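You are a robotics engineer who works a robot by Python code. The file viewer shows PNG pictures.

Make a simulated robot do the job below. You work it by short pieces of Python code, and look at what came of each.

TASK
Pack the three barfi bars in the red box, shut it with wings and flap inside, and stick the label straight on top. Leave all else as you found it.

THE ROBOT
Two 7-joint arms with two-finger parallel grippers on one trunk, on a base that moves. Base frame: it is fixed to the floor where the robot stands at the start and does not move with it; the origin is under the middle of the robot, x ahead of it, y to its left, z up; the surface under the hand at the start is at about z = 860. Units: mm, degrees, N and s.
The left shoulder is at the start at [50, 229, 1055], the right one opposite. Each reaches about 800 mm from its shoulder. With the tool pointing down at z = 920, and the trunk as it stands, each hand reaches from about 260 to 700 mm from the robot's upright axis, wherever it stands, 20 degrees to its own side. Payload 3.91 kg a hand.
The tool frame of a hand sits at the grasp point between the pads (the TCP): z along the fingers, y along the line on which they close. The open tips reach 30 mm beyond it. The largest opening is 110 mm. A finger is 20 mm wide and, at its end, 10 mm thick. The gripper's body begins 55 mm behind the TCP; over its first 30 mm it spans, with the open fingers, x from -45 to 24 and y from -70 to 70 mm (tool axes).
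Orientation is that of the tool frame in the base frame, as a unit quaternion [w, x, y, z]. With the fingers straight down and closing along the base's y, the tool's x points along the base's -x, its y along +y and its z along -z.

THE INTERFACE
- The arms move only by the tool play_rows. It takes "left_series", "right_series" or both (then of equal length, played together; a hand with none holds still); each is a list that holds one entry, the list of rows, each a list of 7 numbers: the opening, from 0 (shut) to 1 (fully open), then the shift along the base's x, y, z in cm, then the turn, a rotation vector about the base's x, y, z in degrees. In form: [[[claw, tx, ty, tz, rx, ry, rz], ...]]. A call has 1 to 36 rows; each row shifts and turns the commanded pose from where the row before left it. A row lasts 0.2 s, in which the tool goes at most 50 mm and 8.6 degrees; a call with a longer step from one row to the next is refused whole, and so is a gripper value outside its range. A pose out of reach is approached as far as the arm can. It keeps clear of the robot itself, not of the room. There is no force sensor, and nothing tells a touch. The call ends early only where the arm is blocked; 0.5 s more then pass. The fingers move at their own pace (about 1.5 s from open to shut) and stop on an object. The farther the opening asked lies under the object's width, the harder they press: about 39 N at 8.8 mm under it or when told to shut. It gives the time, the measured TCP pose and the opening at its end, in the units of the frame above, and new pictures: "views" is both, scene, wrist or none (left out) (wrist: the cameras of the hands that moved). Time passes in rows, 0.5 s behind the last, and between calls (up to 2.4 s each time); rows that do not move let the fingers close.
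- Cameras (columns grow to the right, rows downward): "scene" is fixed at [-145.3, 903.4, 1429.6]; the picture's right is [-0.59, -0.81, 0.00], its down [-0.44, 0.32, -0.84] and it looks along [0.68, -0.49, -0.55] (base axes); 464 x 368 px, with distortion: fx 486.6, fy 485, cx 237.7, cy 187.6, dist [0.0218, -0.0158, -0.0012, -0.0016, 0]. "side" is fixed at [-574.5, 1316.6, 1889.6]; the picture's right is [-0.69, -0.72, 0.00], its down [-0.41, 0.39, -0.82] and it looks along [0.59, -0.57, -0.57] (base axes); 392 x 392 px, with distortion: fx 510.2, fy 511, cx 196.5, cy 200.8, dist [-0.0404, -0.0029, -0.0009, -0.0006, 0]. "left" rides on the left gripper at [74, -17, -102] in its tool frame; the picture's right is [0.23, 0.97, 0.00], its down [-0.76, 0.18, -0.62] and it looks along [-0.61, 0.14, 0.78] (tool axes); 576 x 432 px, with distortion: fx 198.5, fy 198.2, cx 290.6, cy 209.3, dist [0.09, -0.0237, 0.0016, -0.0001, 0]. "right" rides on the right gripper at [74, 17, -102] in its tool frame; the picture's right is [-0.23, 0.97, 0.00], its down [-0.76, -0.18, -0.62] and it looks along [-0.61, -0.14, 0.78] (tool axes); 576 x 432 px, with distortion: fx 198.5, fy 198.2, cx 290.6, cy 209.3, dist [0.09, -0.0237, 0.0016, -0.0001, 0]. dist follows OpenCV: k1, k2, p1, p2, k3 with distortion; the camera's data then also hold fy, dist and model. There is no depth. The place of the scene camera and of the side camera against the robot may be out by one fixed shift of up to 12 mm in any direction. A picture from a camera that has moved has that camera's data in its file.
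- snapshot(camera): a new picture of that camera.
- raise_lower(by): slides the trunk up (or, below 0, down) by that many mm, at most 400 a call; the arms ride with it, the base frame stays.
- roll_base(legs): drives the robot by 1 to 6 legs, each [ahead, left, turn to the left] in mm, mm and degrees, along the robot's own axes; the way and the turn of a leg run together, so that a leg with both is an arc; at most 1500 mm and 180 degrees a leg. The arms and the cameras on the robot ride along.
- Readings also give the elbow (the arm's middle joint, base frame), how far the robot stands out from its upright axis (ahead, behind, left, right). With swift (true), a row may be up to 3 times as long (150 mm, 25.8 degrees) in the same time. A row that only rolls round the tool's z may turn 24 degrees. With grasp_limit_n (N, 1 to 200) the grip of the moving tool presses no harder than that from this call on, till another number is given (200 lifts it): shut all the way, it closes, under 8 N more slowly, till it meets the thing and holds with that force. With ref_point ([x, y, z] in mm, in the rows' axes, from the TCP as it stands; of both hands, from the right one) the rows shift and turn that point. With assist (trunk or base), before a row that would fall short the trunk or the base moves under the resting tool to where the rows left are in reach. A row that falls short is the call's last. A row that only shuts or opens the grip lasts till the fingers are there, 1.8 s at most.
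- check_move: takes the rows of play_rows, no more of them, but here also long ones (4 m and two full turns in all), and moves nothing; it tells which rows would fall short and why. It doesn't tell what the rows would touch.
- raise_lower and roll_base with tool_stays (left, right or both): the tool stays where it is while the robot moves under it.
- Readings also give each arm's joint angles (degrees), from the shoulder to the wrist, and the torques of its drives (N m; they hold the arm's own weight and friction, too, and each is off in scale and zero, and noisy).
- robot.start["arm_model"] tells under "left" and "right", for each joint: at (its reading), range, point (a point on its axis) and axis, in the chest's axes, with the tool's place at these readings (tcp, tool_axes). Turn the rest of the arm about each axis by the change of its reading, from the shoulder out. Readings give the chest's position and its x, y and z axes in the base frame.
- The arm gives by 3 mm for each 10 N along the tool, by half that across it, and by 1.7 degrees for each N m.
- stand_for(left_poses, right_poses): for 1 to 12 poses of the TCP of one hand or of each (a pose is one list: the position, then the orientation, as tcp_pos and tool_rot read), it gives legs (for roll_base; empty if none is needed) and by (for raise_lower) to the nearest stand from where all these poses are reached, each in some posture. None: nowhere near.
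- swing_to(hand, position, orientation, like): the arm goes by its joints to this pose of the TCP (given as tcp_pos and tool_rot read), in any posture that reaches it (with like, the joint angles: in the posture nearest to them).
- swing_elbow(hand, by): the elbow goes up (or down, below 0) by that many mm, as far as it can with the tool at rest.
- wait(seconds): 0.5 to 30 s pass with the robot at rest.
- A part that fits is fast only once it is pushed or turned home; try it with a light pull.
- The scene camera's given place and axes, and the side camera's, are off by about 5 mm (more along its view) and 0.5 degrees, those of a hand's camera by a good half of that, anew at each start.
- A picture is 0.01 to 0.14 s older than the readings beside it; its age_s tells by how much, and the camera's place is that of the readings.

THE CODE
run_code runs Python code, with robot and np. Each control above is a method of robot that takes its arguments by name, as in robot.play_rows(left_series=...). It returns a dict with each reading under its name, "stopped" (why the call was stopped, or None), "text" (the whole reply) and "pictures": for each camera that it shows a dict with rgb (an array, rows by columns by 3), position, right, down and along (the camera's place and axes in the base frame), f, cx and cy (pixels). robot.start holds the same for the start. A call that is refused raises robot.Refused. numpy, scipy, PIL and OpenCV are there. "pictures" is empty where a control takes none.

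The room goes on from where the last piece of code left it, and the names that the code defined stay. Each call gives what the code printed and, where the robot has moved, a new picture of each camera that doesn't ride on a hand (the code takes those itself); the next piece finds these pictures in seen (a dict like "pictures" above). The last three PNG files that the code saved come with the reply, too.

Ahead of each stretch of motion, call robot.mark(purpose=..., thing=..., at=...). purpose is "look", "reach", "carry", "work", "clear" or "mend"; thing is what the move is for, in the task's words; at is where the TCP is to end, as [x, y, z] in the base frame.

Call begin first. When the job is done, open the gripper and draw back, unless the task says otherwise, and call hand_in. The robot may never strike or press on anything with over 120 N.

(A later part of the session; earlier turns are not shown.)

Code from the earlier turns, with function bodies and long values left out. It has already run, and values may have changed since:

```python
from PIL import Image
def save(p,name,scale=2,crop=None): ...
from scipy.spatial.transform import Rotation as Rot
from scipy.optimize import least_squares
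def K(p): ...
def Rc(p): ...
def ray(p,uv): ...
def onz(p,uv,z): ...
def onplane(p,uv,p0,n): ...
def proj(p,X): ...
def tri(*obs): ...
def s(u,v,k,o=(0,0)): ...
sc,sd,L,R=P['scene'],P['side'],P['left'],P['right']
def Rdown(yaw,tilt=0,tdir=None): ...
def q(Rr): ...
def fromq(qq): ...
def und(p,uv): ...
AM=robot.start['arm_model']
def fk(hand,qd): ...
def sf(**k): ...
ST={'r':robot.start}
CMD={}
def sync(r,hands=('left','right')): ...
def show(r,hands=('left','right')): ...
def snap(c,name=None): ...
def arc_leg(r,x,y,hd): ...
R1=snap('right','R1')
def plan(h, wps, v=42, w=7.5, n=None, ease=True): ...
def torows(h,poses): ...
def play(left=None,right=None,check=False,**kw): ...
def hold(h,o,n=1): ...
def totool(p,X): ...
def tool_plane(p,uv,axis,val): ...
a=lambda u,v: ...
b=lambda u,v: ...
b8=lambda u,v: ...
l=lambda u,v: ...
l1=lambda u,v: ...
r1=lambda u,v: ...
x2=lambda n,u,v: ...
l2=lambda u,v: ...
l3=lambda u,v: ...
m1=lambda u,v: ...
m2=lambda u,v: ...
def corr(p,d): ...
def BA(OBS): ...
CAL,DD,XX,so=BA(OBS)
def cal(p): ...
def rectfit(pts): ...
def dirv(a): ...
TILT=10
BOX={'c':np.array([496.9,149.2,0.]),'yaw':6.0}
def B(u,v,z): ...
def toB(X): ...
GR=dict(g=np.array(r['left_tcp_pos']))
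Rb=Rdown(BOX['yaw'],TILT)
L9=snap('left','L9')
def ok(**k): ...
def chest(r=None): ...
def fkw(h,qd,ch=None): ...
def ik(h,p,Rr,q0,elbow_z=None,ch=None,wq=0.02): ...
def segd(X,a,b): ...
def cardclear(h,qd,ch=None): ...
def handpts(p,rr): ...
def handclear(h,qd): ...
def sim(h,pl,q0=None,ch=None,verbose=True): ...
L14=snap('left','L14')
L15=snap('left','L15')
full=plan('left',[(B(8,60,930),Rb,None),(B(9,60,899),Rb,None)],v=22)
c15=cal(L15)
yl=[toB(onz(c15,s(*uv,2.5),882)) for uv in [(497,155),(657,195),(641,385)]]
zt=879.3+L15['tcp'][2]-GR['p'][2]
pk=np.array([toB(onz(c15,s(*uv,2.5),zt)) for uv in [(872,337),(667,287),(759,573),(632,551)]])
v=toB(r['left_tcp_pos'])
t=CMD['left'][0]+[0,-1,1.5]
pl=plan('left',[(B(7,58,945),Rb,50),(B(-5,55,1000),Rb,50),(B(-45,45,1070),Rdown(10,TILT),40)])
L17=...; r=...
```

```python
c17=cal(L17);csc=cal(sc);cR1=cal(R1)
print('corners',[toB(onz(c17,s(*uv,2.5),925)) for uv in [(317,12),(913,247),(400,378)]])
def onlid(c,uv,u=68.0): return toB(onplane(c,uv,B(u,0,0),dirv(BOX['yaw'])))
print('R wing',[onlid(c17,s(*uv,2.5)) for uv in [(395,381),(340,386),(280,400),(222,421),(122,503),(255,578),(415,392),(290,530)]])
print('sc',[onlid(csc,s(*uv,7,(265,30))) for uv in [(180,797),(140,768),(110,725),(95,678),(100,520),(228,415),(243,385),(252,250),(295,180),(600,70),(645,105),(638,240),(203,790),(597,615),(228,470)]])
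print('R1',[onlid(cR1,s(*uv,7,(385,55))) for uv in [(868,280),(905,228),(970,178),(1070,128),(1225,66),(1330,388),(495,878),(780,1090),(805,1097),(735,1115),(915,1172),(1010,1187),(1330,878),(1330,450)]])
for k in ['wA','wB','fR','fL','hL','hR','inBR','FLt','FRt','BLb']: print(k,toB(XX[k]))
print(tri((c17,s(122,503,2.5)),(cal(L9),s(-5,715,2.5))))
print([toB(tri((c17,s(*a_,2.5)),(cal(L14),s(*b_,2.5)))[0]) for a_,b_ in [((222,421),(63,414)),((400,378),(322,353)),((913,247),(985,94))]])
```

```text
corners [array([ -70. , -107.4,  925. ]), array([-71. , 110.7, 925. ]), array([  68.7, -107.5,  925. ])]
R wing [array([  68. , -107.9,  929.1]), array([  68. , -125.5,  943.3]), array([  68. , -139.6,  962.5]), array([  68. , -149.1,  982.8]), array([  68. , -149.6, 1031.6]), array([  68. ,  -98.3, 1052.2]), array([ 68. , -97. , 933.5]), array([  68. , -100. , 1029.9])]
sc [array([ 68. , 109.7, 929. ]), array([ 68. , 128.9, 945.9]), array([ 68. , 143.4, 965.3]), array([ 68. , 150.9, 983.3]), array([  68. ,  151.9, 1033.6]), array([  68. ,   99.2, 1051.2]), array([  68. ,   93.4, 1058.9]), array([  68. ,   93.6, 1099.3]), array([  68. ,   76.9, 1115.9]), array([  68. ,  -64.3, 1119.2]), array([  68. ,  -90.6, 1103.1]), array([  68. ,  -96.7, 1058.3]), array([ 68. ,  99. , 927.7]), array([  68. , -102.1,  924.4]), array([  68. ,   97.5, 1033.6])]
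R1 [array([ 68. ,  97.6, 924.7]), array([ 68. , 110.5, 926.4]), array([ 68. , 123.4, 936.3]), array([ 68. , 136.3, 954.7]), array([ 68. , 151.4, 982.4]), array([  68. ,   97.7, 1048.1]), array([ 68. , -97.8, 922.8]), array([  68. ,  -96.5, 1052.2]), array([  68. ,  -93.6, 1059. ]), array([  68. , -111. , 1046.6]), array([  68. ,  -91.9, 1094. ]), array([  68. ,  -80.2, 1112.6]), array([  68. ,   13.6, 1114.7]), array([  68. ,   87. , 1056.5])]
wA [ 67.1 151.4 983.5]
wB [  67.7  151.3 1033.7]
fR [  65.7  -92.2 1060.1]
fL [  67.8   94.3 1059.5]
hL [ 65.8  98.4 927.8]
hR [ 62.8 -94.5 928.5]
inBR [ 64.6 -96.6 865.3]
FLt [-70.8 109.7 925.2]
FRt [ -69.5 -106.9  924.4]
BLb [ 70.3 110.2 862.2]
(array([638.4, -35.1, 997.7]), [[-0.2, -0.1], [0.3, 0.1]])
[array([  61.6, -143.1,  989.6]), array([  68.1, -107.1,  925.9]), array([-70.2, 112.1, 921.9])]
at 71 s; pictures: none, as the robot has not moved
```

```python
BOX['c']=B(0,1.0,0)
HU,HZ,LL,WV,FD=68.5,925.,134.,97.3,57.
def axes(): return dirv(BOX['yaw']),dirv(BOX['yaw']+90),np.array([0,0,1.])
def rotabout(p,Rr,c,ax,deg):
    Q=Rot.from_rotvec(np.array(ax)*deg,degrees=True);return c+Q.apply(p-c),Q*Rr
def mk(z,x): z=np.array(z);x=np.array(x);return Rot.from_matrix(np.array([x,np.cross(z,x),z]).T)
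def wingpose(sg,phi=0,beta=0,back=0,al=30,d=48,s_=106):
    eu,ev,ez=axes();a=np.radians(al)
    z=-np.cos(a)*ez-np.sin(a)*sg*ev;x=-np.cos(a)*sg*ev+np.sin(a)*ez
    p=B(HU,sg*(WV+d),HZ+s_)-back*z;Rr=mk(z,x)
    p,Rr=rotabout(p,Rr,B(HU,sg*WV,0),ez,sg*phi)
    return rotabout(p,Rr,B(HU,0,HZ),ev,-beta)
def flappose(phi=0,beta=0,back=0,al=80,d=40,v=-100):
    eu,ev,ez=axes();a=np.radians(al)
    z=-np.cos(a)*ez+np.sin(a)*ev;x=np.cos(a)*ev+np.sin(a)*ez
    p=B(HU,v,HZ+LL+d)-back*z;Rr=mk(z,x)
    p,Rr=rotabout(p,Rr,B(HU,0,HZ+LL),ev,-phi)
    return rotabout(p,Rr,B(HU,0,HZ),ev,-beta)
def chest_at(u,v,z,hd=None):
    hd=BOX['yaw'] if hd is None else hd
    return B(u,v,z),Rot.from_euler('z',hd,degrees=True).as_matrix()
def margin(h,qq):
    lo,hi=np.array(AM[h]['range']).T;return np.minimum(qq-lo,hi-qq).min()
seqs={h:[wingpose(sg,0,0,60),wingpose(sg)]+[wingpose(sg,f) for f in (30,60,93)]+[wingpose(sg,93,b_) for b_ in (22,45)]+[wingpose(sg,93,45,55)] for h,sg in(('left',1),('right',-1))}
seqs['right']+=[flappose(0,30,50),flappose(0,30),flappose(50,35),flappose(97,50)]
for u,z in [(-470,1212),(-500,1150),(-500,1080)]:
    ch=chest_at(u,0,z);print('chest',ch[0])
    for h in seqs:
        for q0 in ([60,60,-60,80,-90,80,0],):
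            q0=np.array(q0,float)
            if h=='right': q0=np.array([60,60,-60,80,-90,80,0.])
            qq=q0
            for p,rr in seqs[h]:
                qq,e=ik(h,p,rr,qq,ch=ch);print(' ',h,qq,round(e,1),toB(fkw(h,qq,ch)[2][3]),cardclear(h,qq,ch) if h=='left' else '')
```

```text
chest [  29.5   99.4 1212. ]
  left [ 73.5  39.6 -56.5  80.5 -82.7  91.6 -51.2] 0.0 [-177.7  413.9 1151.8] [222, 117, 100, 180]
  left [ 68.7  37.  -58.9  81.3 -86.4  85.5 -50.8] 0.0 [-175.9  401.9 1128.1] [209, 87, 100, 191]
  left [  63.3   43.5  -57.1  101.4 -101.5   77.    -9.9] 0.0 [-203.8  430.1 1115.5] [226, 133, 132, 186]
  left [  60.7   40.   -57.3  113.  -122.5   84.2   31.8] 0.0 [-198.2  415.5 1100. ] [214, 180, 179, 191]
  left [  61.6   27.   -60.5  112.3 -139.2  103.8   68.2] 0.0 [-165.5  354.3 1085.4] [182, 180, 215, 207]
  left [  64.7   34.7  -84.1  127.9 -164.    95.8   88.7] 0.0 [-178.6  389.3 1100.2] [198, 198, 213, 225]
  left [ 101.8    1.5 -147.   126.2 -164.   102.9  155.5] 5.7 [-113.   226.  1259.3] [243, 243, 214, 243]
  left [  99.6   -0.7 -145.7  134.9 -163.   114.3  158. ] 0.0 [-111.7  213.7 1247.3] [241, 241, 216, 273]
  right [ 73.5  39.6 -56.5  80.5 -82.7  91.6 -51.2] 0.0 [-177.7 -413.9 1151.8] 
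  right [ 68.7  37.  -58.9  81.3 -86.4  85.5 -50.8] 0.0 [-175.9 -401.8 1128. ] 
  right [  63.3   43.5  -57.1  101.4 -101.5   77.    -9.9] 0.0 [-203.8 -430.1 1115.5] 
  right [  60.7   40.   -57.3  113.1 -122.5   84.2   31.8] 0.0 [-198.3 -415.5 1100. ] 
  right [  61.6   27.   -60.5  112.3 -139.2  103.8   68.2] 0.0 [-165.5 -354.3 1085.4] 
  right [  64.7   34.8  -84.1  127.9 -164.    95.8   88.7] 0.0 [-178.6 -389.4 1100.1] 
  right [ 101.9    1.5 -147.   126.3 -164.   102.9  155.5] 5.7 [-113.  -226.1 1259.3] 
  right [  99.6   -0.7 -145.7  134.9 -163.   114.4  157.9] 0.0 [-111.8 -213.8 1247.3] 
  right [ 106.1   60.9 -129.7  103.8 -164.   -46.4   30.9] 0.0 [-258.8 -492.4 1245.3] 
  right [ 101.5   54.7 -125.4  104.8 -159.6  -39.4   27.5] 0.0 [-229.2 -472.6 1239.1] 
  right [  75.4   61.6 -105.   109.7 -160.8  -34.9  -37.3] 0.0 [-262.  -492.4 1165.5] 
  right [  55.8   54.6  -94.    96.  -164.   -50.6 -104.9] 0.0 [-258.7 -470.  1100.8] 
chest [  -0.3   96.2 1150. ]
  left [ 82.8  33.2 -56.   67.6 -82.1  98.4 -53.7] 0.0 [-182.2  384.8 1127.4] [215, 114, 100, 180]
  left [ 77.3  31.7 -57.8  70.7 -84.6  92.2 -52.6] 0.0 [-181.6  377.5 1100.7] [202, 86, 100, 191]
  left [ 72.6  39.3 -56.5  92.9 -96.8  83.  -12.1] 0.0 [-207.5  412.2 1085.8] [215, 133, 132, 186]
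  left [  71.6   37.3  -57.8  105.3 -114.8   87.5   29. ] 0.0 [-202.9  403.4 1079.1] [208, 178, 179, 191]
  left [  73.6   25.9  -61.6  105.  -129.8  103.8   66.4] 0.0 [-172.4  348.7 1078.4] [184, 182, 215, 207]
  left [  66.    32.2  -70.9  124.8 -156.7   99.    78.3] 0.0 [-198.6  378.4 1045.1] [189, 189, 213, 225]
  left [ 110.8   10.4 -141.1  129.2 -164.    95.5  146.3] 0.1 [-157.4  272.3 1244.8] [260, 257, 212, 238]
  left [ 110.4    8.4 -137.9  138.5 -160.5  106.3  148.3] 0.0 [-155.6  260.8 1243.9] [260, 260, 216, 273]
  right [ 82.8  33.2 -56.   67.6 -82.1  98.5 -53.7] 0.0 [-182.2 -384.8 1127.3] 
  right [ 77.3  31.7 -57.8  70.7 -84.6  92.2 -52.6] 0.0 [-181.7 -377.5 1100.7] 
  right [ 72.6  39.3 -56.5  92.9 -96.8  83.  -12.1] 0.0 [-207.5 -412.2 1085.7] 
  right [  71.6   37.3  -57.8  105.4 -114.8   87.5   29. ] 0.0 [-203.  -403.4 1079. ] 
  right [  73.6   25.9  -61.6  105.  -129.8  103.8   66.4] 0.0 [-172.5 -348.7 1078.3] 
  right [  65.9   32.3  -70.9  124.8 -156.7   99.    78.3] 0.0 [-198.7 -378.4 1045. ] 
  right [ 110.8   10.4 -141.1  129.2 -164.    95.5  146.3] 0.1 [-157.4 -272.4 1244.8] 
  right [ 110.4    8.4 -137.9  138.6 -160.5  106.3  148.3] 0.0 [-155.6 -260.9 1243.9] 
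  right [ 114.1   57.8 -129.4   99.1 -164.   -49.4   40.6] 0.0 [-282.1 -483.  1211.3] 
  right [ 110.2   52.  -125.7  100.3 -160.2  -42.5   37.7] 0.0 [-254.8 -463.2 1209.2] 
  right [  85.9   60.8 -105.4  108.5 -163.1  -34.5  -25.2] 0.0 [-282.8 -490.2 1132.7] 
  right [  64.5   55.8  -93.3   98.1 -164.   -48.   -96. ] 0.0 [-278.3 -474.1 1066.7] 
chest [  -0.3   96.2 1080. ]
  left [ 91.2  29.7 -54.9  60.8 -80.7 105.  -52.6] 0.0 [-172.9  368.3 1097.4] [193, 107, 100, 180]
  left [ 85.   29.4 -56.2  66.8 -82.4  98.7 -50.3] 0.0 [-171.9  366.9 1066.9] [177, 83, 100, 191]
  left [ 81.2  37.2 -55.2  89.4 -92.3  89.7 -10.6] 0.0 [-194.4  403.3 1052.2] [188, 130, 132, 186]
  left [  81.8   35.8  -57.5  101.9 -107.4   92.6   29.3] 0.0 [-190.   396.9 1053.3] [185, 169, 179, 191]
  left [  85.    25.3  -62.3  101.5 -120.1  106.6   66.8] 0.0 [-162.5  345.6 1064.4] [169, 169, 215, 207]
  left [  78.6   31.8  -69.5  124.5 -143.7  102.7   79.3] 0.0 [-180.6  376.4 1033. ] [168, 168, 213, 225]
  left [ 107.2   26.4 -121.3  134.4 -164.    97.2  123.1] 0.0 [-174.5  351.5 1154.7] [224, 221, 212, 238]
  left [ 107.5   23.8 -117.9  143.6 -159.9  108.3  125.6] 0.0 [-169.9  337.9 1158.6] [223, 223, 216, 273]
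  right [ 91.2  29.7 -54.9  60.8 -80.7 105.  -52.6] 0.0 [-172.9 -368.3 1097.4] 
  right [ 85.   29.4 -56.2  66.8 -82.4  98.7 -50.3] 0.0 [-172.  -366.9 1066.9] 
  right [ 81.2  37.2 -55.2  89.4 -92.3  89.7 -10.6] 0.0 [-194.4 -403.3 1052.1] 
  right [  81.8   35.9  -57.5  101.9 -107.4   92.7   29.3] 0.0 [-190.  -396.9 1053.2] 
  right [  85.    25.3  -62.3  101.5 -120.1  106.6   66.8] 0.0 [-162.5 -345.6 1064.3] 
  right [  78.6   31.8  -69.5  124.5 -143.7  102.7   79.3] 0.0 [-180.7 -376.5 1033. ] 
  right [ 107.3   26.4 -121.3  134.4 -164.    97.2  123.1] 0.0 [-174.6 -351.6 1154.7] 
  right [ 107.5   23.8 -117.9  143.6 -159.9  108.3  125.6] 0.0 [-169.9 -338.  1158.5] 
  right [ 125.3   57.3 -131.4   99.2 -164.   -50.8   49.9] 0.0 [-295.2 -481.6 1173.2] 
  right [ 121.3   51.6 -127.7  100.8 -160.2  -43.8   47.1] 0.0 [-268.6 -462.2 1175.8] 
  right [  98.9   62.4 -108.2  111.7 -164.   -32.8  -14.4] 0.0 [-290.5 -494.9 1098.6] 
  right [  72.8   59.8  -92.4  105.2 -164.   -43.3  -87.8] 0.0 [-284.6 -486.7 1027.9]
at 71 s; pictures: none, as the robot has not moved
```

```python
def ikb(h,p,Rr,q0,ch,wq=0.03,wb=0.25,m=30):
    lo,hi=np.array(AM[h]['range']).T
    def f(x):
        pp,rr,pts=fkw(h,x,ch)
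        return np.r_[pp-p,(rr*Rr.inv()).as_rotvec(degrees=True)*4,(x-q0)*wq,wb*np.maximum(0,m-np.minimum(x-lo,hi-x))**2/m]
    so=least_squares(f,np.clip(q0,lo+1,hi-1),bounds=(lo,hi));return so.x,np.linalg.norm(so.fun[:6])
al=26
sq=[wingpose(1,0,0,60,al),wingpose(1,al=al)]+[wingpose(1,f,al=al) for f in (30,60,93)]+[wingpose(1,93,b_,al=al) for b_ in (22,42)]+[wingpose(1,93,42,55,al)]
for u,z in [(-540,1150),(-540,1080),(-540,1020),(-570,1100),(-500,1020)]:
    ch=chest_at(u,0,z);print('chest',u,z)
    qq=np.array([70,30,-50,60,-82,98,-53.])
    for p,rr in sq:
        qq,e=ikb('left',p,rr,qq,ch);print(' ',qq,round(e,1),round(margin('left',qq)),toB(fkw('left',qq,ch)[2][3]),cardclear('left',qq,ch))
```

```text
chest -540 1150
  [ 94.7  26.7 -75.4  50.4 -73.7  94.2 -62.6] 0.0 21 [-205.7  351.  1178.3] [263, 135, 111, 192]
  [ 89.6  26.1 -77.2  54.4 -74.9  87.5 -60.9] 0.0 27 [-203.   347.9 1152.3] [248, 106, 111, 199]
  [ 88.9  36.2 -78.7  79.1 -85.1  75.5 -17.7] 0.0 40 [-228.1  396.1 1149.2] [265, 143, 138, 193]
  [  90.3   36.3  -81.1   92.  -100.8   75.6   26.3] 0.0 39 [-228.4  396.5 1154.4] [268, 195, 181, 195]
  [  92.6   27.1  -84.2   92.1 -111.5   86.9   67.5] 0.0 28 [-205.3  352.4 1165.1] [256, 225, 215, 205]
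  [  89.9   33.6  -93.2  115.  -139.5   83.    89.2] 0.0 25 [-220.6  383.7 1148.5] [259, 242, 213, 222]
  [ 112.1   17.4 -135.7  122.8 -159.1   81.   135.4] 1.1 5 [-206.7  308.2 1249.9] [302, 277, 212, 236]
  [ 116.2   15.9 -134.4  133.2 -155.    88.8  139.1] 0.8 9 [-212.8  300.3 1270.8] [318, 309, 217, 270]
chest -540 1080
  [107.4  22.5 -89.8  40.6 -59.9  96.9 -65.9] 0.1 18 [-209.4  329.2 1168. ] [262, 135, 111, 192]
  [103.1  24.  -91.9  49.  -59.8  88.7 -62.7] 0.0 26 [-206.2  337.  1145.4] [248, 106, 111, 199]
  [107.8  34.7 -96.5  75.1 -68.   72.8 -20.3] 0.0 42 [-235.7  388.9 1159.2] [277, 144, 138, 193]
  [ 113.8   34.3 -102.3   88.2  -80.8   68.2   23.9] 0.0 45 [-244.   387.7 1183.9] [297, 200, 181, 195]
  [ 118.4   24.2 -107.6   88.3  -87.8   74.7   66.2] 0.0 39 [-231.6  338.8 1213. ] [303, 247, 215, 205]
  [ 116.4   30.9 -109.6  114.3 -121.    72.8   94.5] 0.0 30 [-240.2  372.  1196.8] [301, 264, 213, 222]
  [ 119.7   23.4 -128.1  126.3 -150.7   79.1  125.9] 0.4 13 [-231.2  337.5 1213.3] [303, 272, 212, 235]
  [ 124.2   23.  -125.3  136.  -145.4   86.   128.9] 0.4 8 [-242.4  335.  1234.7] [324, 308, 217, 270]
chest -540 1020
  [ 116.8   13.1 -110.3   23.1  -40.8  102.7  -73.7] 0.9 12 [-213.6  281.  1151.9] [261, 136, 111, 191]
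  [ 115.7   18.  -113.5   39.7  -38.7   90.5  -68.9] 0.0 24 [-215.7  307.1 1143.1] [256, 109, 111, 199]
  [ 126.4   28.1 -120.    68.9  -44.6   69.2  -29.1] 0.0 27 [-257.4  359.7 1179.2] [308, 145, 138, 193]
  [ 132.5   27.5 -122.    82.5  -58.9   62.1   15.1] 0.0 25 [-274.6  357.3 1203.4] [335, 205, 181, 195]
  [ 134.1   18.2 -122.1   82.6  -68.7   68.7   58.1] 0.0 25 [-267.5  309.5 1221.3] [340, 261, 215, 205]
  [ 135.    26.4 -120.6  111.1 -105.4   62.9   92. ] 0.0 26 [-281.2  351.4 1214.8] [346, 283, 213, 222]
  [ 126.6   26.9 -122.4  126.7 -141.5   76.7  118. ] 0.1 17 [-255.6  354.3 1180.8] [307, 271, 212, 235]
  [ 131.5   27.5 -118.4  135.4 -135.2   82.9  120.2] 0.3 9 [-271.6  356.6 1200.4] [331, 309, 217, 270]
chest -570 1100
  [105.   12.  -91.2  19.5 -60.8  99.5 -76.7] 1.1 16 [-223.   274.  1179.3] [283, 140, 111, 191]
  [101.   15.7 -94.2  32.1 -58.5  90.3 -71.6] 0.0 25 [-221.5  293.7 1156.4] [269, 112, 111, 199]
  [106.   30.2 -99.4  66.1 -65.7  70.9 -26.1] 0.0 44 [-252.1  367.8 1173.7] [300, 145, 138, 193]
  [ 112.6   30.7 -106.5   80.9  -78.5   64.1   19.2] 0.0 41 [-262.6  370.5 1201.2] [323, 204, 181, 195]
  [ 117.4   20.7 -112.5   81.4  -85.8   69.6   62.4] 0.0 34 [-253.2  321.2 1229.7] [331, 258, 215, 205]
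  [ 115.4   28.3 -114.   108.2 -122.5   67.2   94. ] 0.0 33 [-262.2  360.  1213.4] [329, 276, 213, 222]
  [ 116.6   21.9 -130.2  119.8 -153.7   74.8  126. ] 0.5 10 [-251.9  330.6 1219.6] [325, 281, 212, 235]
  [ 121.1   22.3 -128.4  130.2 -149.7   82.   128.6] 0.3 14 [-262.8  332.1 1240.5] [344, 318, 217, 270]
chest -500 1020
  [117.5  26.9 -97.4  49.9 -50.5  97.7 -60.2] 0.1 17 [-195.7  351.7 1149.5] [240, 129, 111, 192]
  [114.   28.9 -99.6  59.5 -50.8  88.6 -57.1] 0.0 26 [-191.9  361.3 1131.3] [227, 101, 111, 199]
  [ 121.8   36.8 -105.5   81.5  -58.1   73.1  -17.7] 0.0 41 [-226.3  399.2 1152.3] [265, 143, 138, 193]
  [ 130.5   34.4 -112.9   93.1  -67.8   66.8   24.1] 0.0 34 [-242.7  389.1 1187. ] [297, 200, 181, 195]
  [ 136.5   22.4 -119.1   92.8  -71.5   70.5   64.8] 0.0 28 [-241.1  331.1 1226. ] [318, 253, 215, 205]
  [ 138.    28.2 -119.4  119.2 -105.1   66.    97.1] 0.0 25 [-254.5  359.9 1222.9] [327, 276, 213, 222]
  [ 129.    26.4 -121.6  134.1 -139.5   82.   122.3] 0.3 10 [-221.8  351.5 1191.5] [283, 260, 212, 235]
  [ 134.5   25.7 -116.6  142.  -131.1   87.4  125.6] 0.7 2 [-239.   347.2 1215. ] [310, 299, 217, 270]
at 71 s; pictures: none, as the robot has not moved
```

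```python
print(onz(cR1,s(205,220,2),0),onz(cR1,s(295,378,2),0),onz(cR1,s(70,0,2),0))
c,A=chest()
RF=np.array([350,240,10.]);Rrel=Rdown(80,0)
p1=c+A@RF;R1_=Rot.from_matrix(A)*Rrel
qn=np.array(ST['r']['left_joint angles'])
pl=plan('left',[(p1,R1_,40)]);ok(left=pl)
q1=sim('left',pl,verbose=False)[-1];print(p1,q1)
ch=chest_at(-540,0,1070)
al=26
for h,sg,qs in(('left',1,q1),('right',-1,np.array(ST['r']['right_joint angles']))):
    p,rr=wingpose(sg,0,0,75,al)
    p=p-35*axes()[0]
    qt,e=ikb(h,p,rr,np.array([105,24,-88,48,-62,96,-64.]),ch);print(h,qt,e)
    for a_ in np.linspace(0,1,9):
        qq=qs+(qt-qs)*a_;pp,r2,pts=fkw(h,qq,ch);print('  ',toB(pp),toB(pts[3]),cardclear(h,qq,ch))
```

```text
[-1004.9  -154.2     0. ] [-940.3 -722.6    0. ] [-1097.2   316.3     0. ]
7 rows: every row is in reach
[ 364.5  306.2 1223.1] [-22.2 130.   47.6 115.2 -49.2  89.4 -50.9]
left [ 115.3   29.7 -100.    54.3  -50.2   93.1  -61.4] 0.022472492925381407
   [-190.  240. 1080.] [-398.   456.9 1260. ] [462, 307, 199, 294]
   [-175.4  332.  1105.4] [-459.4  499.5 1219.6] [464, 311, 184, 251]
   [-169.9  402.4 1094.5] [-488.4  527.6 1155.8] [464, 302, 169, 238]
   [-149.9  431.2 1058.1] [-477.7  538.8 1088.7] [444, 257, 134, 200]
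   [-108.9  411.8 1021.4] [-431.6  532.6 1039.6] [380, 183, 84, 140]
   [ -58.8  353.9 1005.2] [-364.8  509.6 1024.2] [316, 109, 40, 81]
   [ -16.1  279.8 1014.4] [-297.5  471.9 1048.6] [271, 65, 28, 49]
   [  13.5  215.1 1044.7] [-250.   422.6 1107.3] [262, 72, 48, 104]
   [  33.5  178.2 1098.4] [-236.2  365.3 1186.3] [293, 156, 116, 193]
right [ 115.3   29.7 -100.    54.3  -50.2   93.1  -61.4] 0.022498683598682977
   [-187.9  -18.5 1093.8] [-207.9 -299.8 1179.2] [666, 450, 378, 476]
   [-161.9  -24.7 1093.3] [-210.7 -308.  1180.6] [675, 439, 373, 456]
   [-134.5  -34.1 1092.9] [-213.7 -316.2 1182. ] [682, 437, 371, 439]
   [-105.9  -47.2 1092.8] [-216.9 -324.5 1183.1] [688, 444, 373, 425]
   [ -76.8  -64.3 1092.9] [-220.3 -332.7 1184.1] [693, 460, 381, 417]
   [ -47.6  -85.8 1093.4] [-224.  -340.9 1184.9] [697, 484, 394, 417]
   [ -19.  -111.9 1094.4] [-227.8 -349.1 1185.5] [699, 516, 415, 427]
   [   8.3 -142.7 1096.1] [-231.9 -357.2 1186. ] [701, 553, 442, 447]
   [  33.5 -178.2 1098.4] [-236.2 -365.3 1186.2] [702, 595, 476, 479]
at 71 s; pictures: scene, side
```

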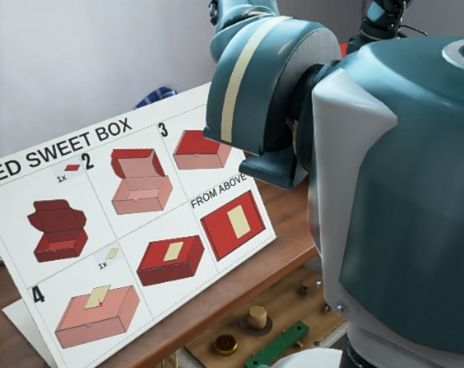

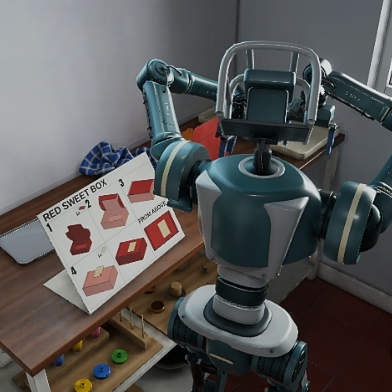

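```python
ch=chest_at(-540,0,1070)
PRE={}
for h,sg in(('left',1),('right',-1)):
    p,rr=wingpose(sg,0,0,75,al);p=p-15*axes()[0]
    PRE[h]=(ch[1].T@(p-ch[0]),Rot.from_matrix(ch[1].T)*rr)
c,A=chest()
pl=plan('left',[(p1,R1_,26)])
pr=plan('right',[(c+A@(PRE['right'][0]-[25,0,0]),Rot.from_matrix(A)*PRE['right'][1],26)])
pl=plan('left',[(p1,R1_,26)],n=len(pr))
assert ok(left=pl,right=pr)
robot.mark(purpose='reach',thing='wings of the red box',at=wingpose(1,al=al)[0].tolist())
r=play(left=pl,right=pr)
tgt=B(-540,0,0)
leg=arc_leg(r,tgt[0],tgt[1],BOX['yaw']);print(leg,tgt)
r=robot.roll_base(legs=[leg]);sync(r);show(r);print(r['text'].split('\n')[-1])
R5=snap('right','R5');save(R5,'right.png',2)
```

```text
14 rows: every row is in reach
NOTE ["left joints allow a turn about the tool's z of: [130.0, -240.0]", "right joints allow a turn about the tool's z of: [250.0, -110.0]"]
t 74.4 stopped None base [19.5, 557.5, -71.0] chest [21.0, 558.4, 1209.8]
left [ 364.1  306.7 1220.5] err [-0.4  0.5 -2.6] [ 0.1 -0.1  0.1] open 26.2 elbow [498.8, 574.4, 1400.1] 
   q [-22.1, 129.8, 47.6, 115.4, -49.2, 89.7, -50.8] tq [7.04, 4.88, 4.91, -3.03, 0.02, 0.06, 0.0]
right [  40.4  -37.2 1239.7] err [-0.4 -0.1 -1.8] [ 0.  -0.   0.3] open 25.5 elbow [-224.2, 147.6, 1309.8] 
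   q [110.4, 30.7, -88.7, 55.8, -58.4, 96.6, -58.0] tq [16.03, -1.17, 4.93, -1.74, 0.35, -0.44, 0.07]
[215.71234361657253, -458.27179425745265, 77.0] [-40.1  92.1   0. ]
t 78.8 stopped None base [-35.7, 98.4, 6.3] chest [-35.6, 96.1, 1211.6]
left [ 284.5  373.9 1221.3] err [0. 0. 0.] [0. 0. 0.] open 26.2 elbow [55.2, 567.1, 1401.2] 
   q [-22.1, 129.8, 47.6, 115.3, -49.2, 89.7, -50.9] tq [7.46, 4.57, 5.0, -2.95, 0.04, 0.07, 0.02]
right [ 550.2  -19.8 1239.8] err [0. 0. 0.] [0. 0. 0.] open 25.5 elbow [312.4, -237.3, 1308.8] 
   q [110.5, 30.7, -88.7, 55.8, -58.5, 96.6, -58.0] tq [16.01, -1.34, 5.19, -1.87, 0.45, -0.42, 0.15]
cut short: leg 1
at 79 s; pictures: scene, side, right.png
```

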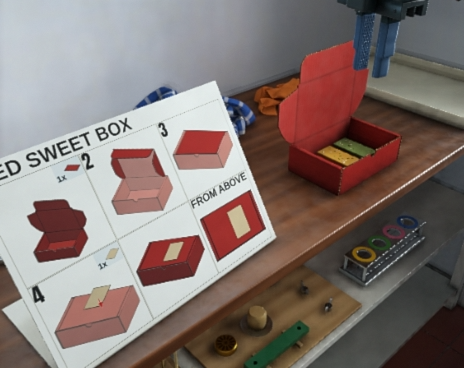

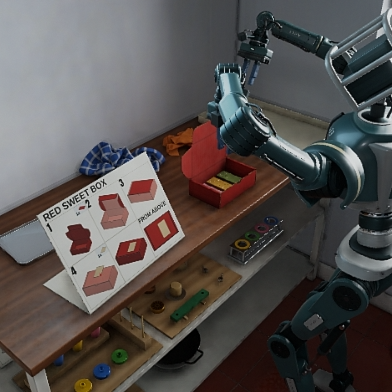

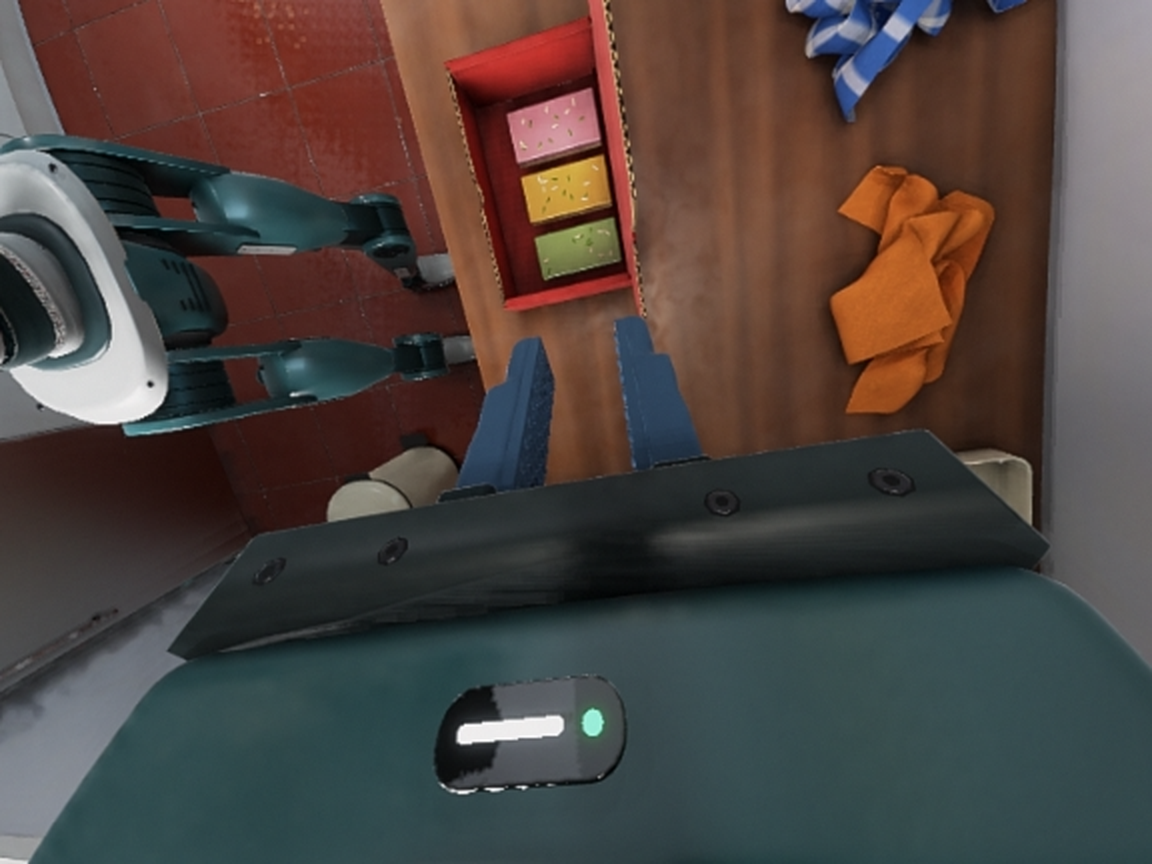

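```python
c5r=cal(R5)
print([toB(onz(c5r,s(*uv,2),925)) for uv in [(444,62),(504,309)]])
p,rr=wingpose(1,0,0,75,al);p=p-15*axes()[0]+[0,0,142]
qn=np.array(ST['r']['left_joint angles'])
qt,e=ik('left',p,rr,np.array([112,27,-95,50,-55,94,-62.]));print(qt,e)
A_=np.linspace(0,1,17)
cl=np.array([cardclear('left',qn+(qt-qn)*a_) for a_ in A_]).min(0);hc=min(handclear('left',qn+(qt-qn)*a_) for a_ in A_);print(cl,hc)
for a_ in A_[::2]: print(toB(fkw('left',qn+(qt-qn)*a_)[0]))
```

```text
[array([-68.3, 107.8, 925. ]), array([ -69.3, -111.6,  925. ])]
[112.2  25.6 -94.8  46.8 -54.4  96.3 -63.1] 0.0015572791172639997
[315 145  72 142] 8
[-186.9  245.6 1221.7]
[-169.5  341.  1249.2]
[-162.8  416.3 1237.5]
[-141.5  448.9 1197.2]
[ -97.7  430.4 1155.9]
[ -43.8  370.7 1136.6]
[   2.7  292.6 1146. ]
[  34.3  222.6 1180.2]
[  53.5  178.2 1240.4]
at 79 s; pictures: none, as the robot has not moved
```

```python
for du,dz in [(-80,0),(-120,0),(-160,0),(-120,-30)]:
    p2=p+du*axes()[0]+[0,0,dz]
    qt,e=ik('left',p2,rr,np.array([112,27,-95,50,-55,94,-62.]))
    cl=np.array([cardclear('left',qn+(qt-qn)*a_) for a_ in A_]).min(0);hc=min(handclear('left',qn+(qt-qn)*a_) for a_ in A_)
    T=np.array([fkw('left',qn+(qt-qn)*a_)[0] for a_ in A_])
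    print(du,dz,qt,cl,hc,T[:,2].min(),max(segd(x[None],T[0],T[-1]) for x in T))
```

```text
-80 0 [116.   41.  -94.1  77.2 -53.1  90.2 -49.1] [359 232 148 218] 92 1181.1515733404271 162.80945491538057
-120 0 [117.9  46.7 -93.6  88.4 -52.4  88.5 -43.6] [378 266 179 247] 126 1193.4472755443396 145.81525241296944
-160 0 [119.8  51.8 -92.8  98.2 -51.5  87.3 -38.6] [396 297 207 275] 158 1202.739971483998 132.08688871488454
-120 -30 [115.3  48.4 -94.7  91.8 -54.3  85.  -43.9] [378 255 172 234] 114 1179.574375918249 143.1561646733622
at 79 s; pictures: none, as the robot has not moved
```

```python
p2=p-100*axes()[0]
qt,e=ik('left',p2,rr,np.array([112,27,-95,50,-55,94,-62.]))
r=robot.swing_to(hand='left',position=p2.tolist(),orientation=q(rr),like=qt.tolist());show(r,('left',))
r=robot.raise_lower(by=-141);sync(r);show(r)
for h in('left','right'): print(toB(r[h+'_tcp_pos']))
L18=snap('left','L18');save(L18,'left.png',2)
R6=snap('right','R6');save(R6,'right.png',2)
```

```text
t 84.1 stopped None base [-35.9, 98.6, 6.2] chest [-36.2, 97.3, 1209.0]
left [ 432.5  319.9 1239.8] err [148.  -54.   18.5] [-26.3  -0.5   9.8] open 26.2 elbow [181.1, 550.2, 1312.8] 
   q [116.5, 43.6, -93.0, 82.4, -52.9, 90.0, -46.1] tq [12.54, -2.2, 6.66, -0.94, 0.27, -0.25, 0.08]
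t 86.4 stopped None base [-35.9, 98.6, 6.2] chest [-37.0, 96.5, 1071.0]
left [ 432.8  321.2 1100.9] err [0. 0. 0.] [0. 0. 0.] open 26.2 elbow [181.0, 549.0, 1175.6] 
   q [116.1, 43.7, -92.7, 82.6, -53.2, 89.8, -46.0] tq [12.32, -2.34, 6.01, -0.57, 0.27, -0.31, 0.04]
right [ 547.5  -18.  1100.7] err [0. 0. 0.] [0. 0. 0.] open 25.5 elbow [311.5, -238.8, 1172.3] 
   q [110.5, 30.7, -88.8, 55.9, -58.4, 96.5, -58.0] tq [15.38, -1.43, 4.99, -1.73, 0.36, -0.48, 0.15]
[ -45.8  178.5 1100.9]
[  32.8 -170.9 1100.7]
at 86 s; pictures: scene, side, left.png, right.png
```

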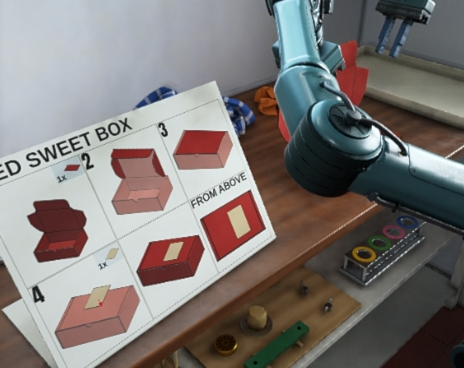

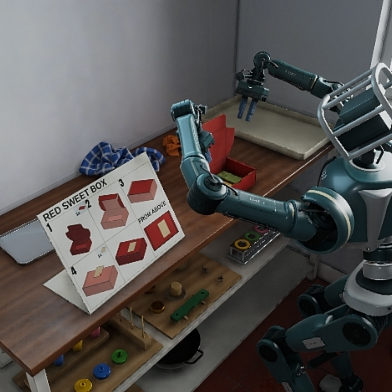

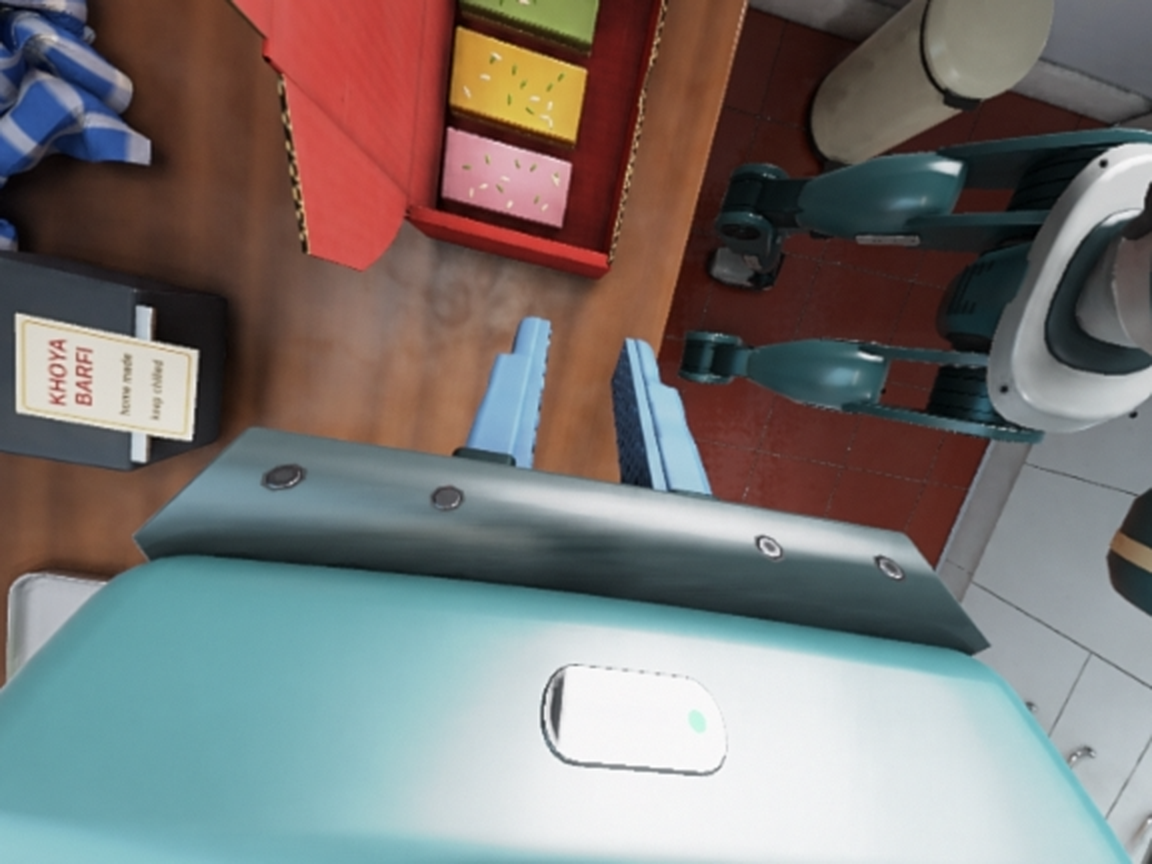

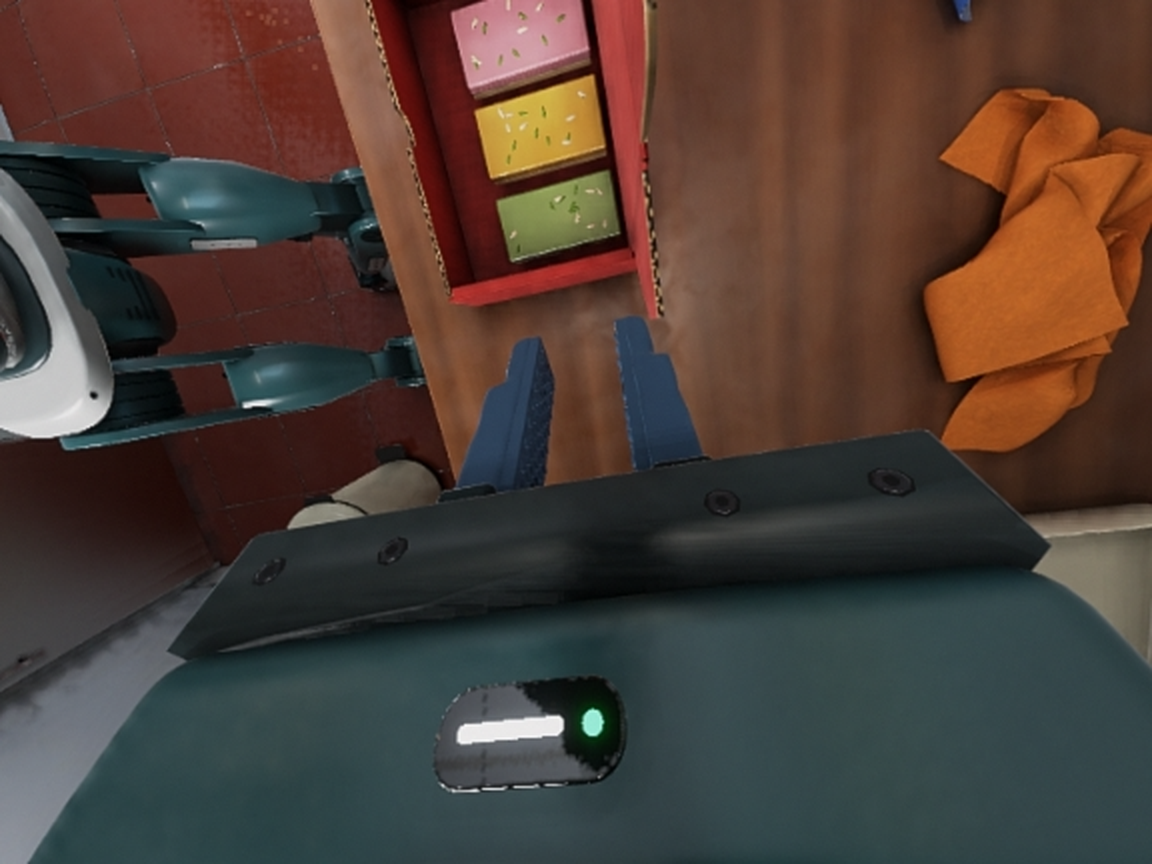

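```python
from PIL import ImageDraw
WING=[(0,1),(13,3),(27,15),(42,37),(53,58),(53,108),(0,127)]
def boxlines(th=90,wl=0,wr=0,fl=0):
    eu,ev,ez=axes();Ls=[]
    for z in (860,925): Ls.append([B(u,v,z) for u,v in[(-70.5,-108.7),(-70.5,108.7),(70.3,108.7),(70.3,-108.7),(-70.5,-108.7)]])
    Ls.append([B(u,v,925) for u,v in[(-67,-100.3),(-67,100.3),(67,100.3),(67,-100.3),(-67,-100.3)]])
    def lid(X): return rotabout(X,Rot.identity(),B(HU,0,HZ),ev,-(90-th))[0]
    Ls.append([lid(B(HU,v,HZ+s_)) for v,s_ in[(-WV,0),(-WV,LL),(WV,LL),(WV,0)]])
    for sg,ph in((1,wl),(-1,wr)):
        Ls.append([lid(rotabout(B(HU,sg*(WV+d),HZ+s_),Rot.identity(),B(HU,sg*WV,0),ez,sg*ph)[0]) for d,s_ in WING])
    Ls.append([lid(rotabout(B(HU,v,HZ+LL+d),Rot.identity(),B(HU,0,HZ+LL),ev,-fl)[0]) for v,d in[(-93.5,0),(-93.5,38),(-88,52),(-75,FD),(75,FD),(88,52),(93.5,38),(93.5,0)]])
    return Ls
def overlay(p,name,k=3,crop=None,lines=None,**kw):
    c=cal(p);im=Image.fromarray(p['rgb']);crop=crop or (0,0,im.width,im.height)
    im=im.crop(crop);im=im.resize((int(im.width*k),int(im.height*k)),Image.LANCZOS);d=ImageDraw.Draw(im)
    for Ln in (lines or boxlines(**kw)):
        for a_,b_ in zip(Ln[:-1],Ln[1:]):
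            X=np.linspace(a_,b_,12);cc=(X-c['position'])@Rc(c).T
            X=X[(cc[:,2]>5)&(np.linalg.norm(cc[:,:2],axis=1)<1.75*cc[:,2])]
            if len(X)>1: d.line([tuple(x) for x in (proj(c,X)+.5-crop[:2])*k],fill=(0,255,255),width=1)
    im.save(name)
overlay(L18,'a.png',6,(100,0,350,160));overlay(R6,'b.png',6,(170,0,360,180))
save(L18,'c.png',9,(0,115,130,245))
```

```text
at 86 s; pictures: a.png, b.png, c.png
```

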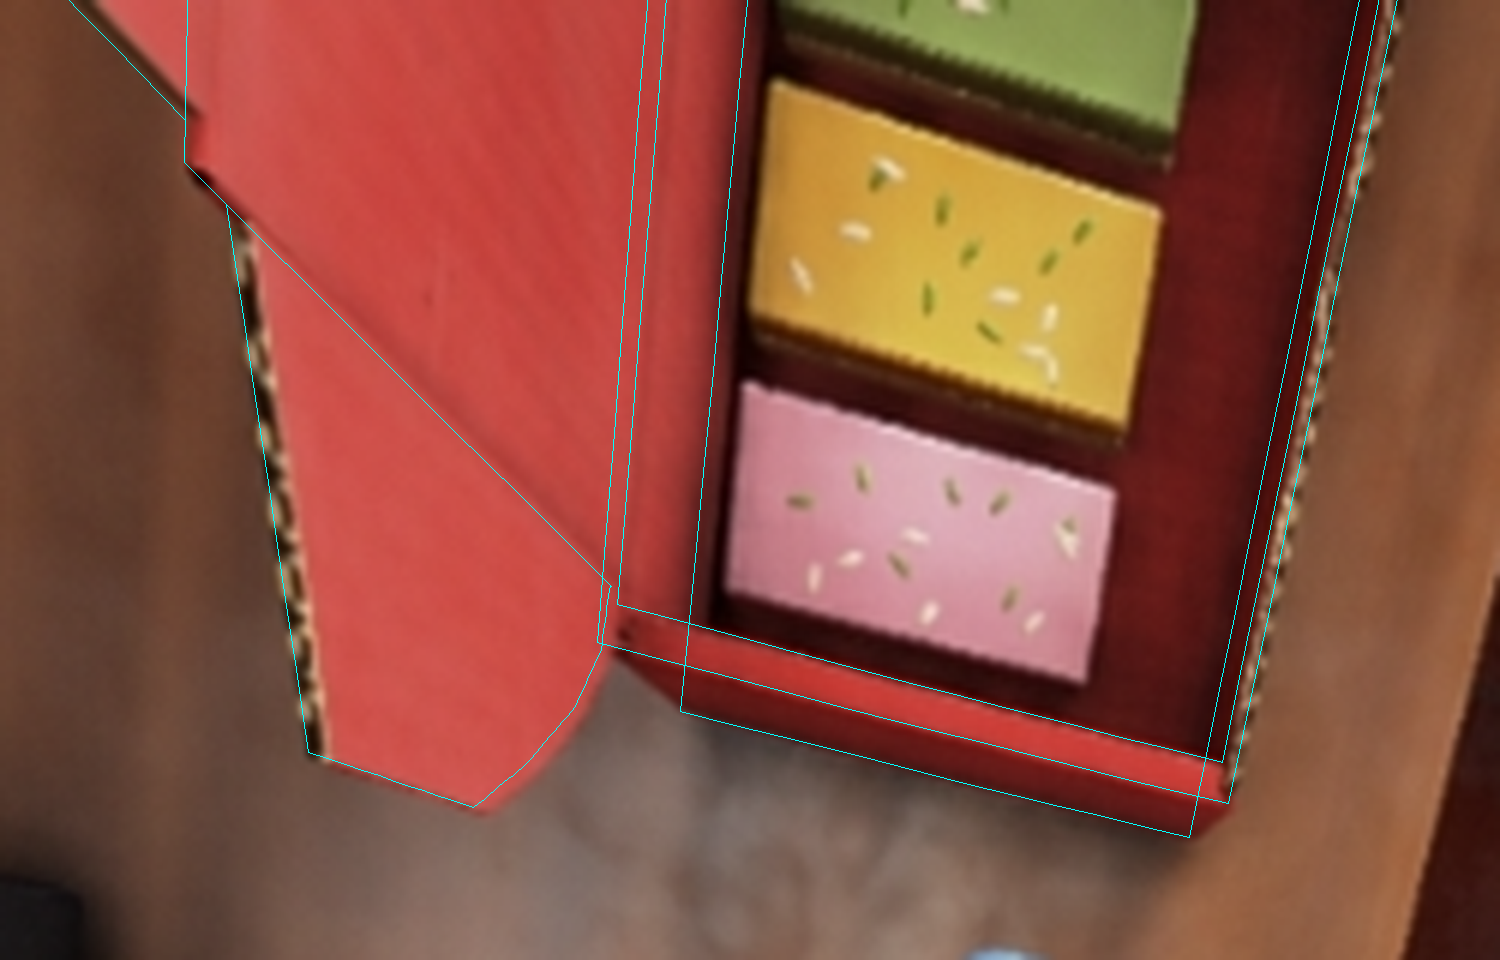

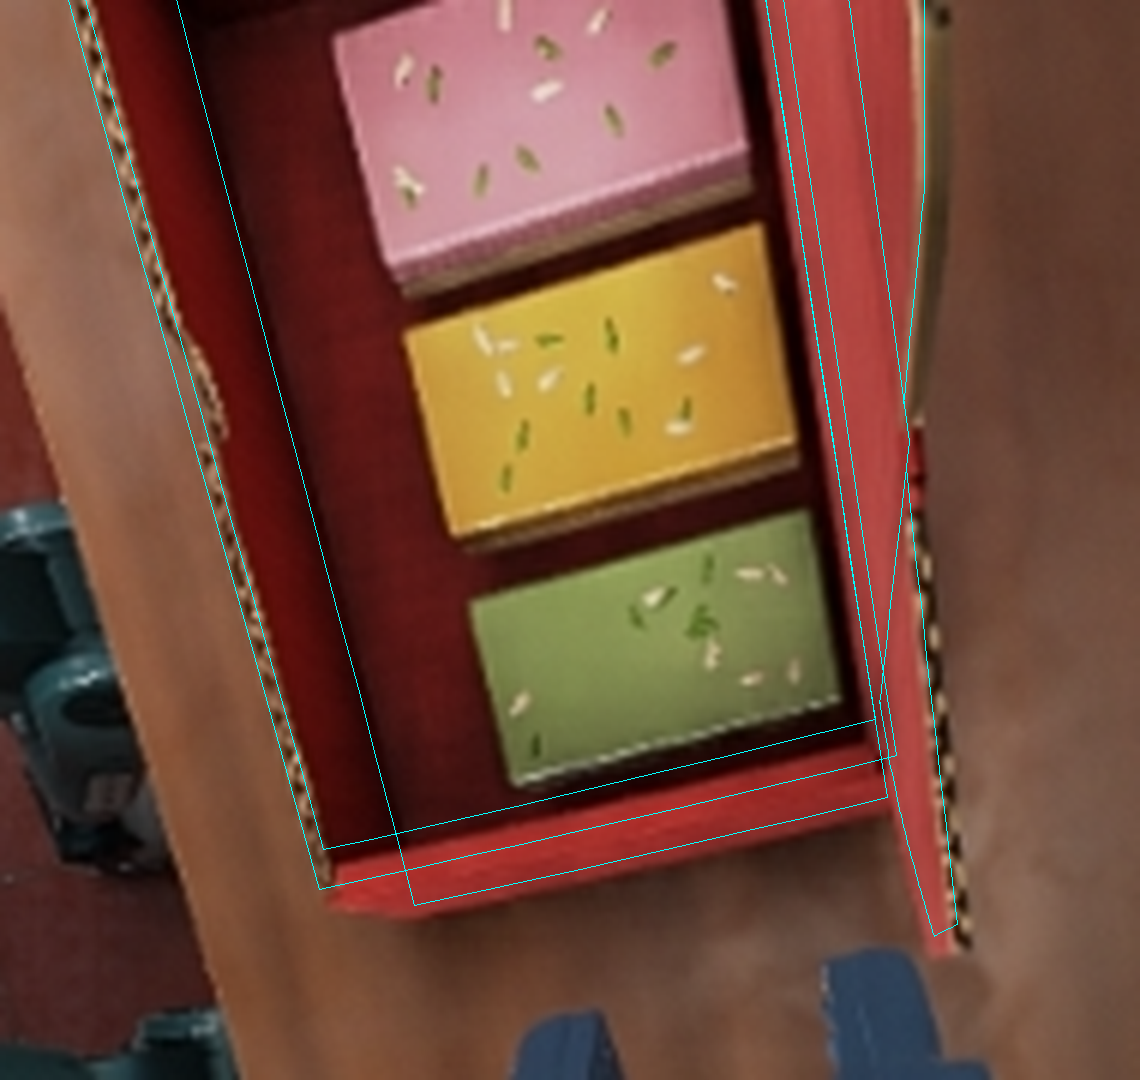

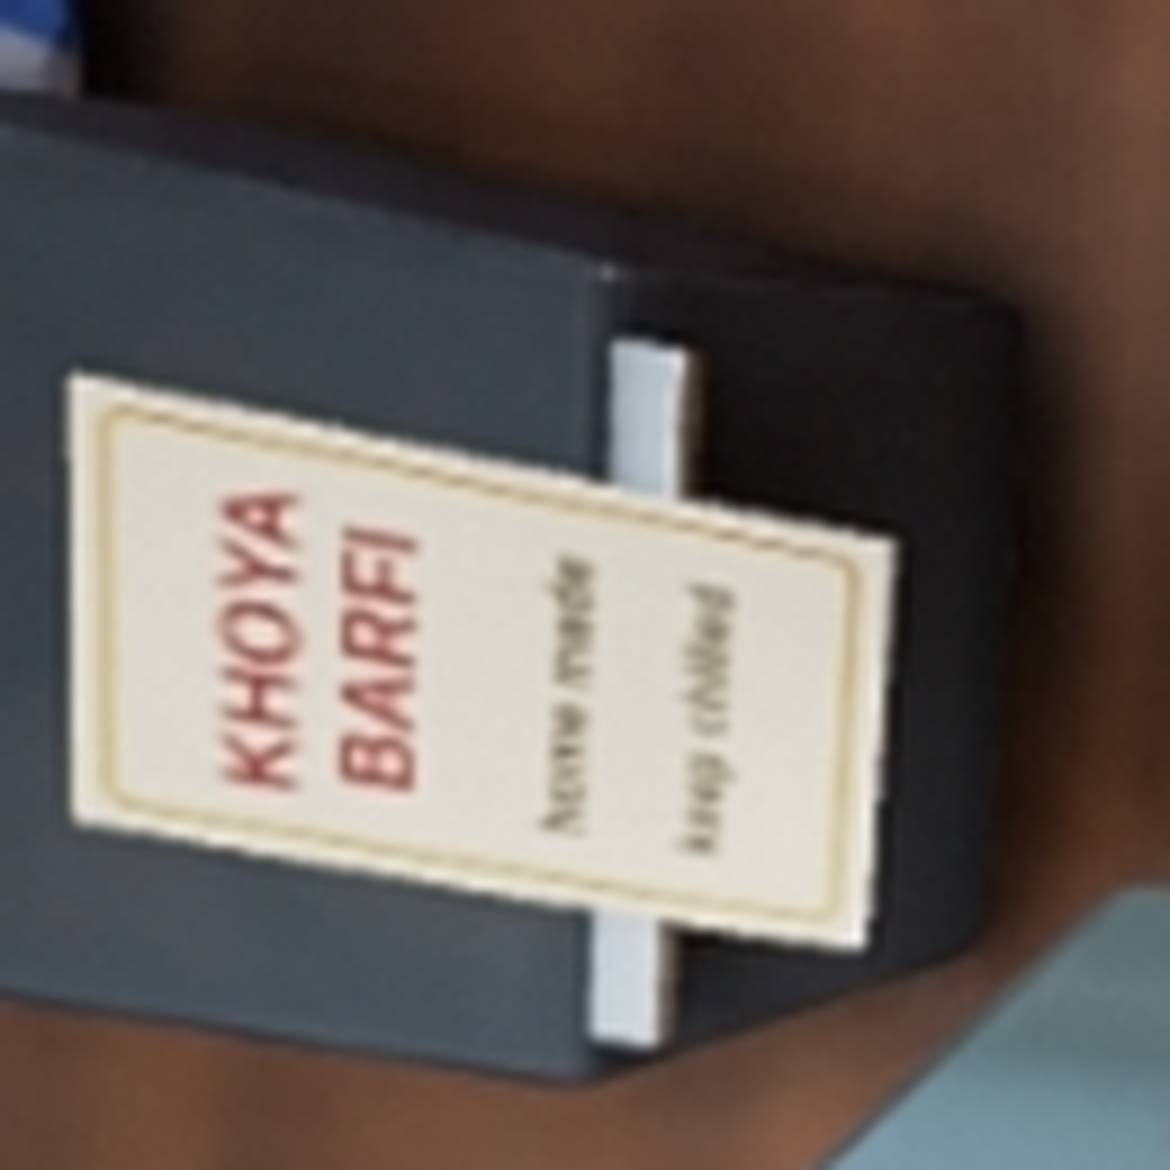

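```python
OFF={'left':np.array([-0.7,0.3,0]),'right':np.array([0.7,-1.8,0])}
SG={'left':1,'right':-1}
def wp(h,phi=0,beta=0,back=0,o=22,**k):
    p,rr=wingpose(SG[h],phi,beta,back,al,**k);eu,ev,ez=axes()
    return (p+OFF[h][0]*eu+OFF[h][1]*ev,rr,o)
app={h:plan(h,[wp(h,back=62),wp(h)],v=30,n=8) for h in SG}
def cv(x): return (x[0],x[1],x[2]/110)
fold={h:[cv(wp(h,f,o=1.5)) for f in np.r_[3,np.linspace(10,89,11),93]] for h in SG}
pull={h:[cv(wp(h,93,b_,o=1.5)) for b_ in np.r_[3,np.linspace(9,39,6),42]] for h in SG}
ok(left=app['left']+fold['left']+pull['left']+[cv(wp('left',93,42,45))],right=app['right']+fold['right']+pull['right']+[cv(wp('right',93,42,45))])
```

```text
30 rows: every row is in reach
at 86 s; pictures: scene, side
```

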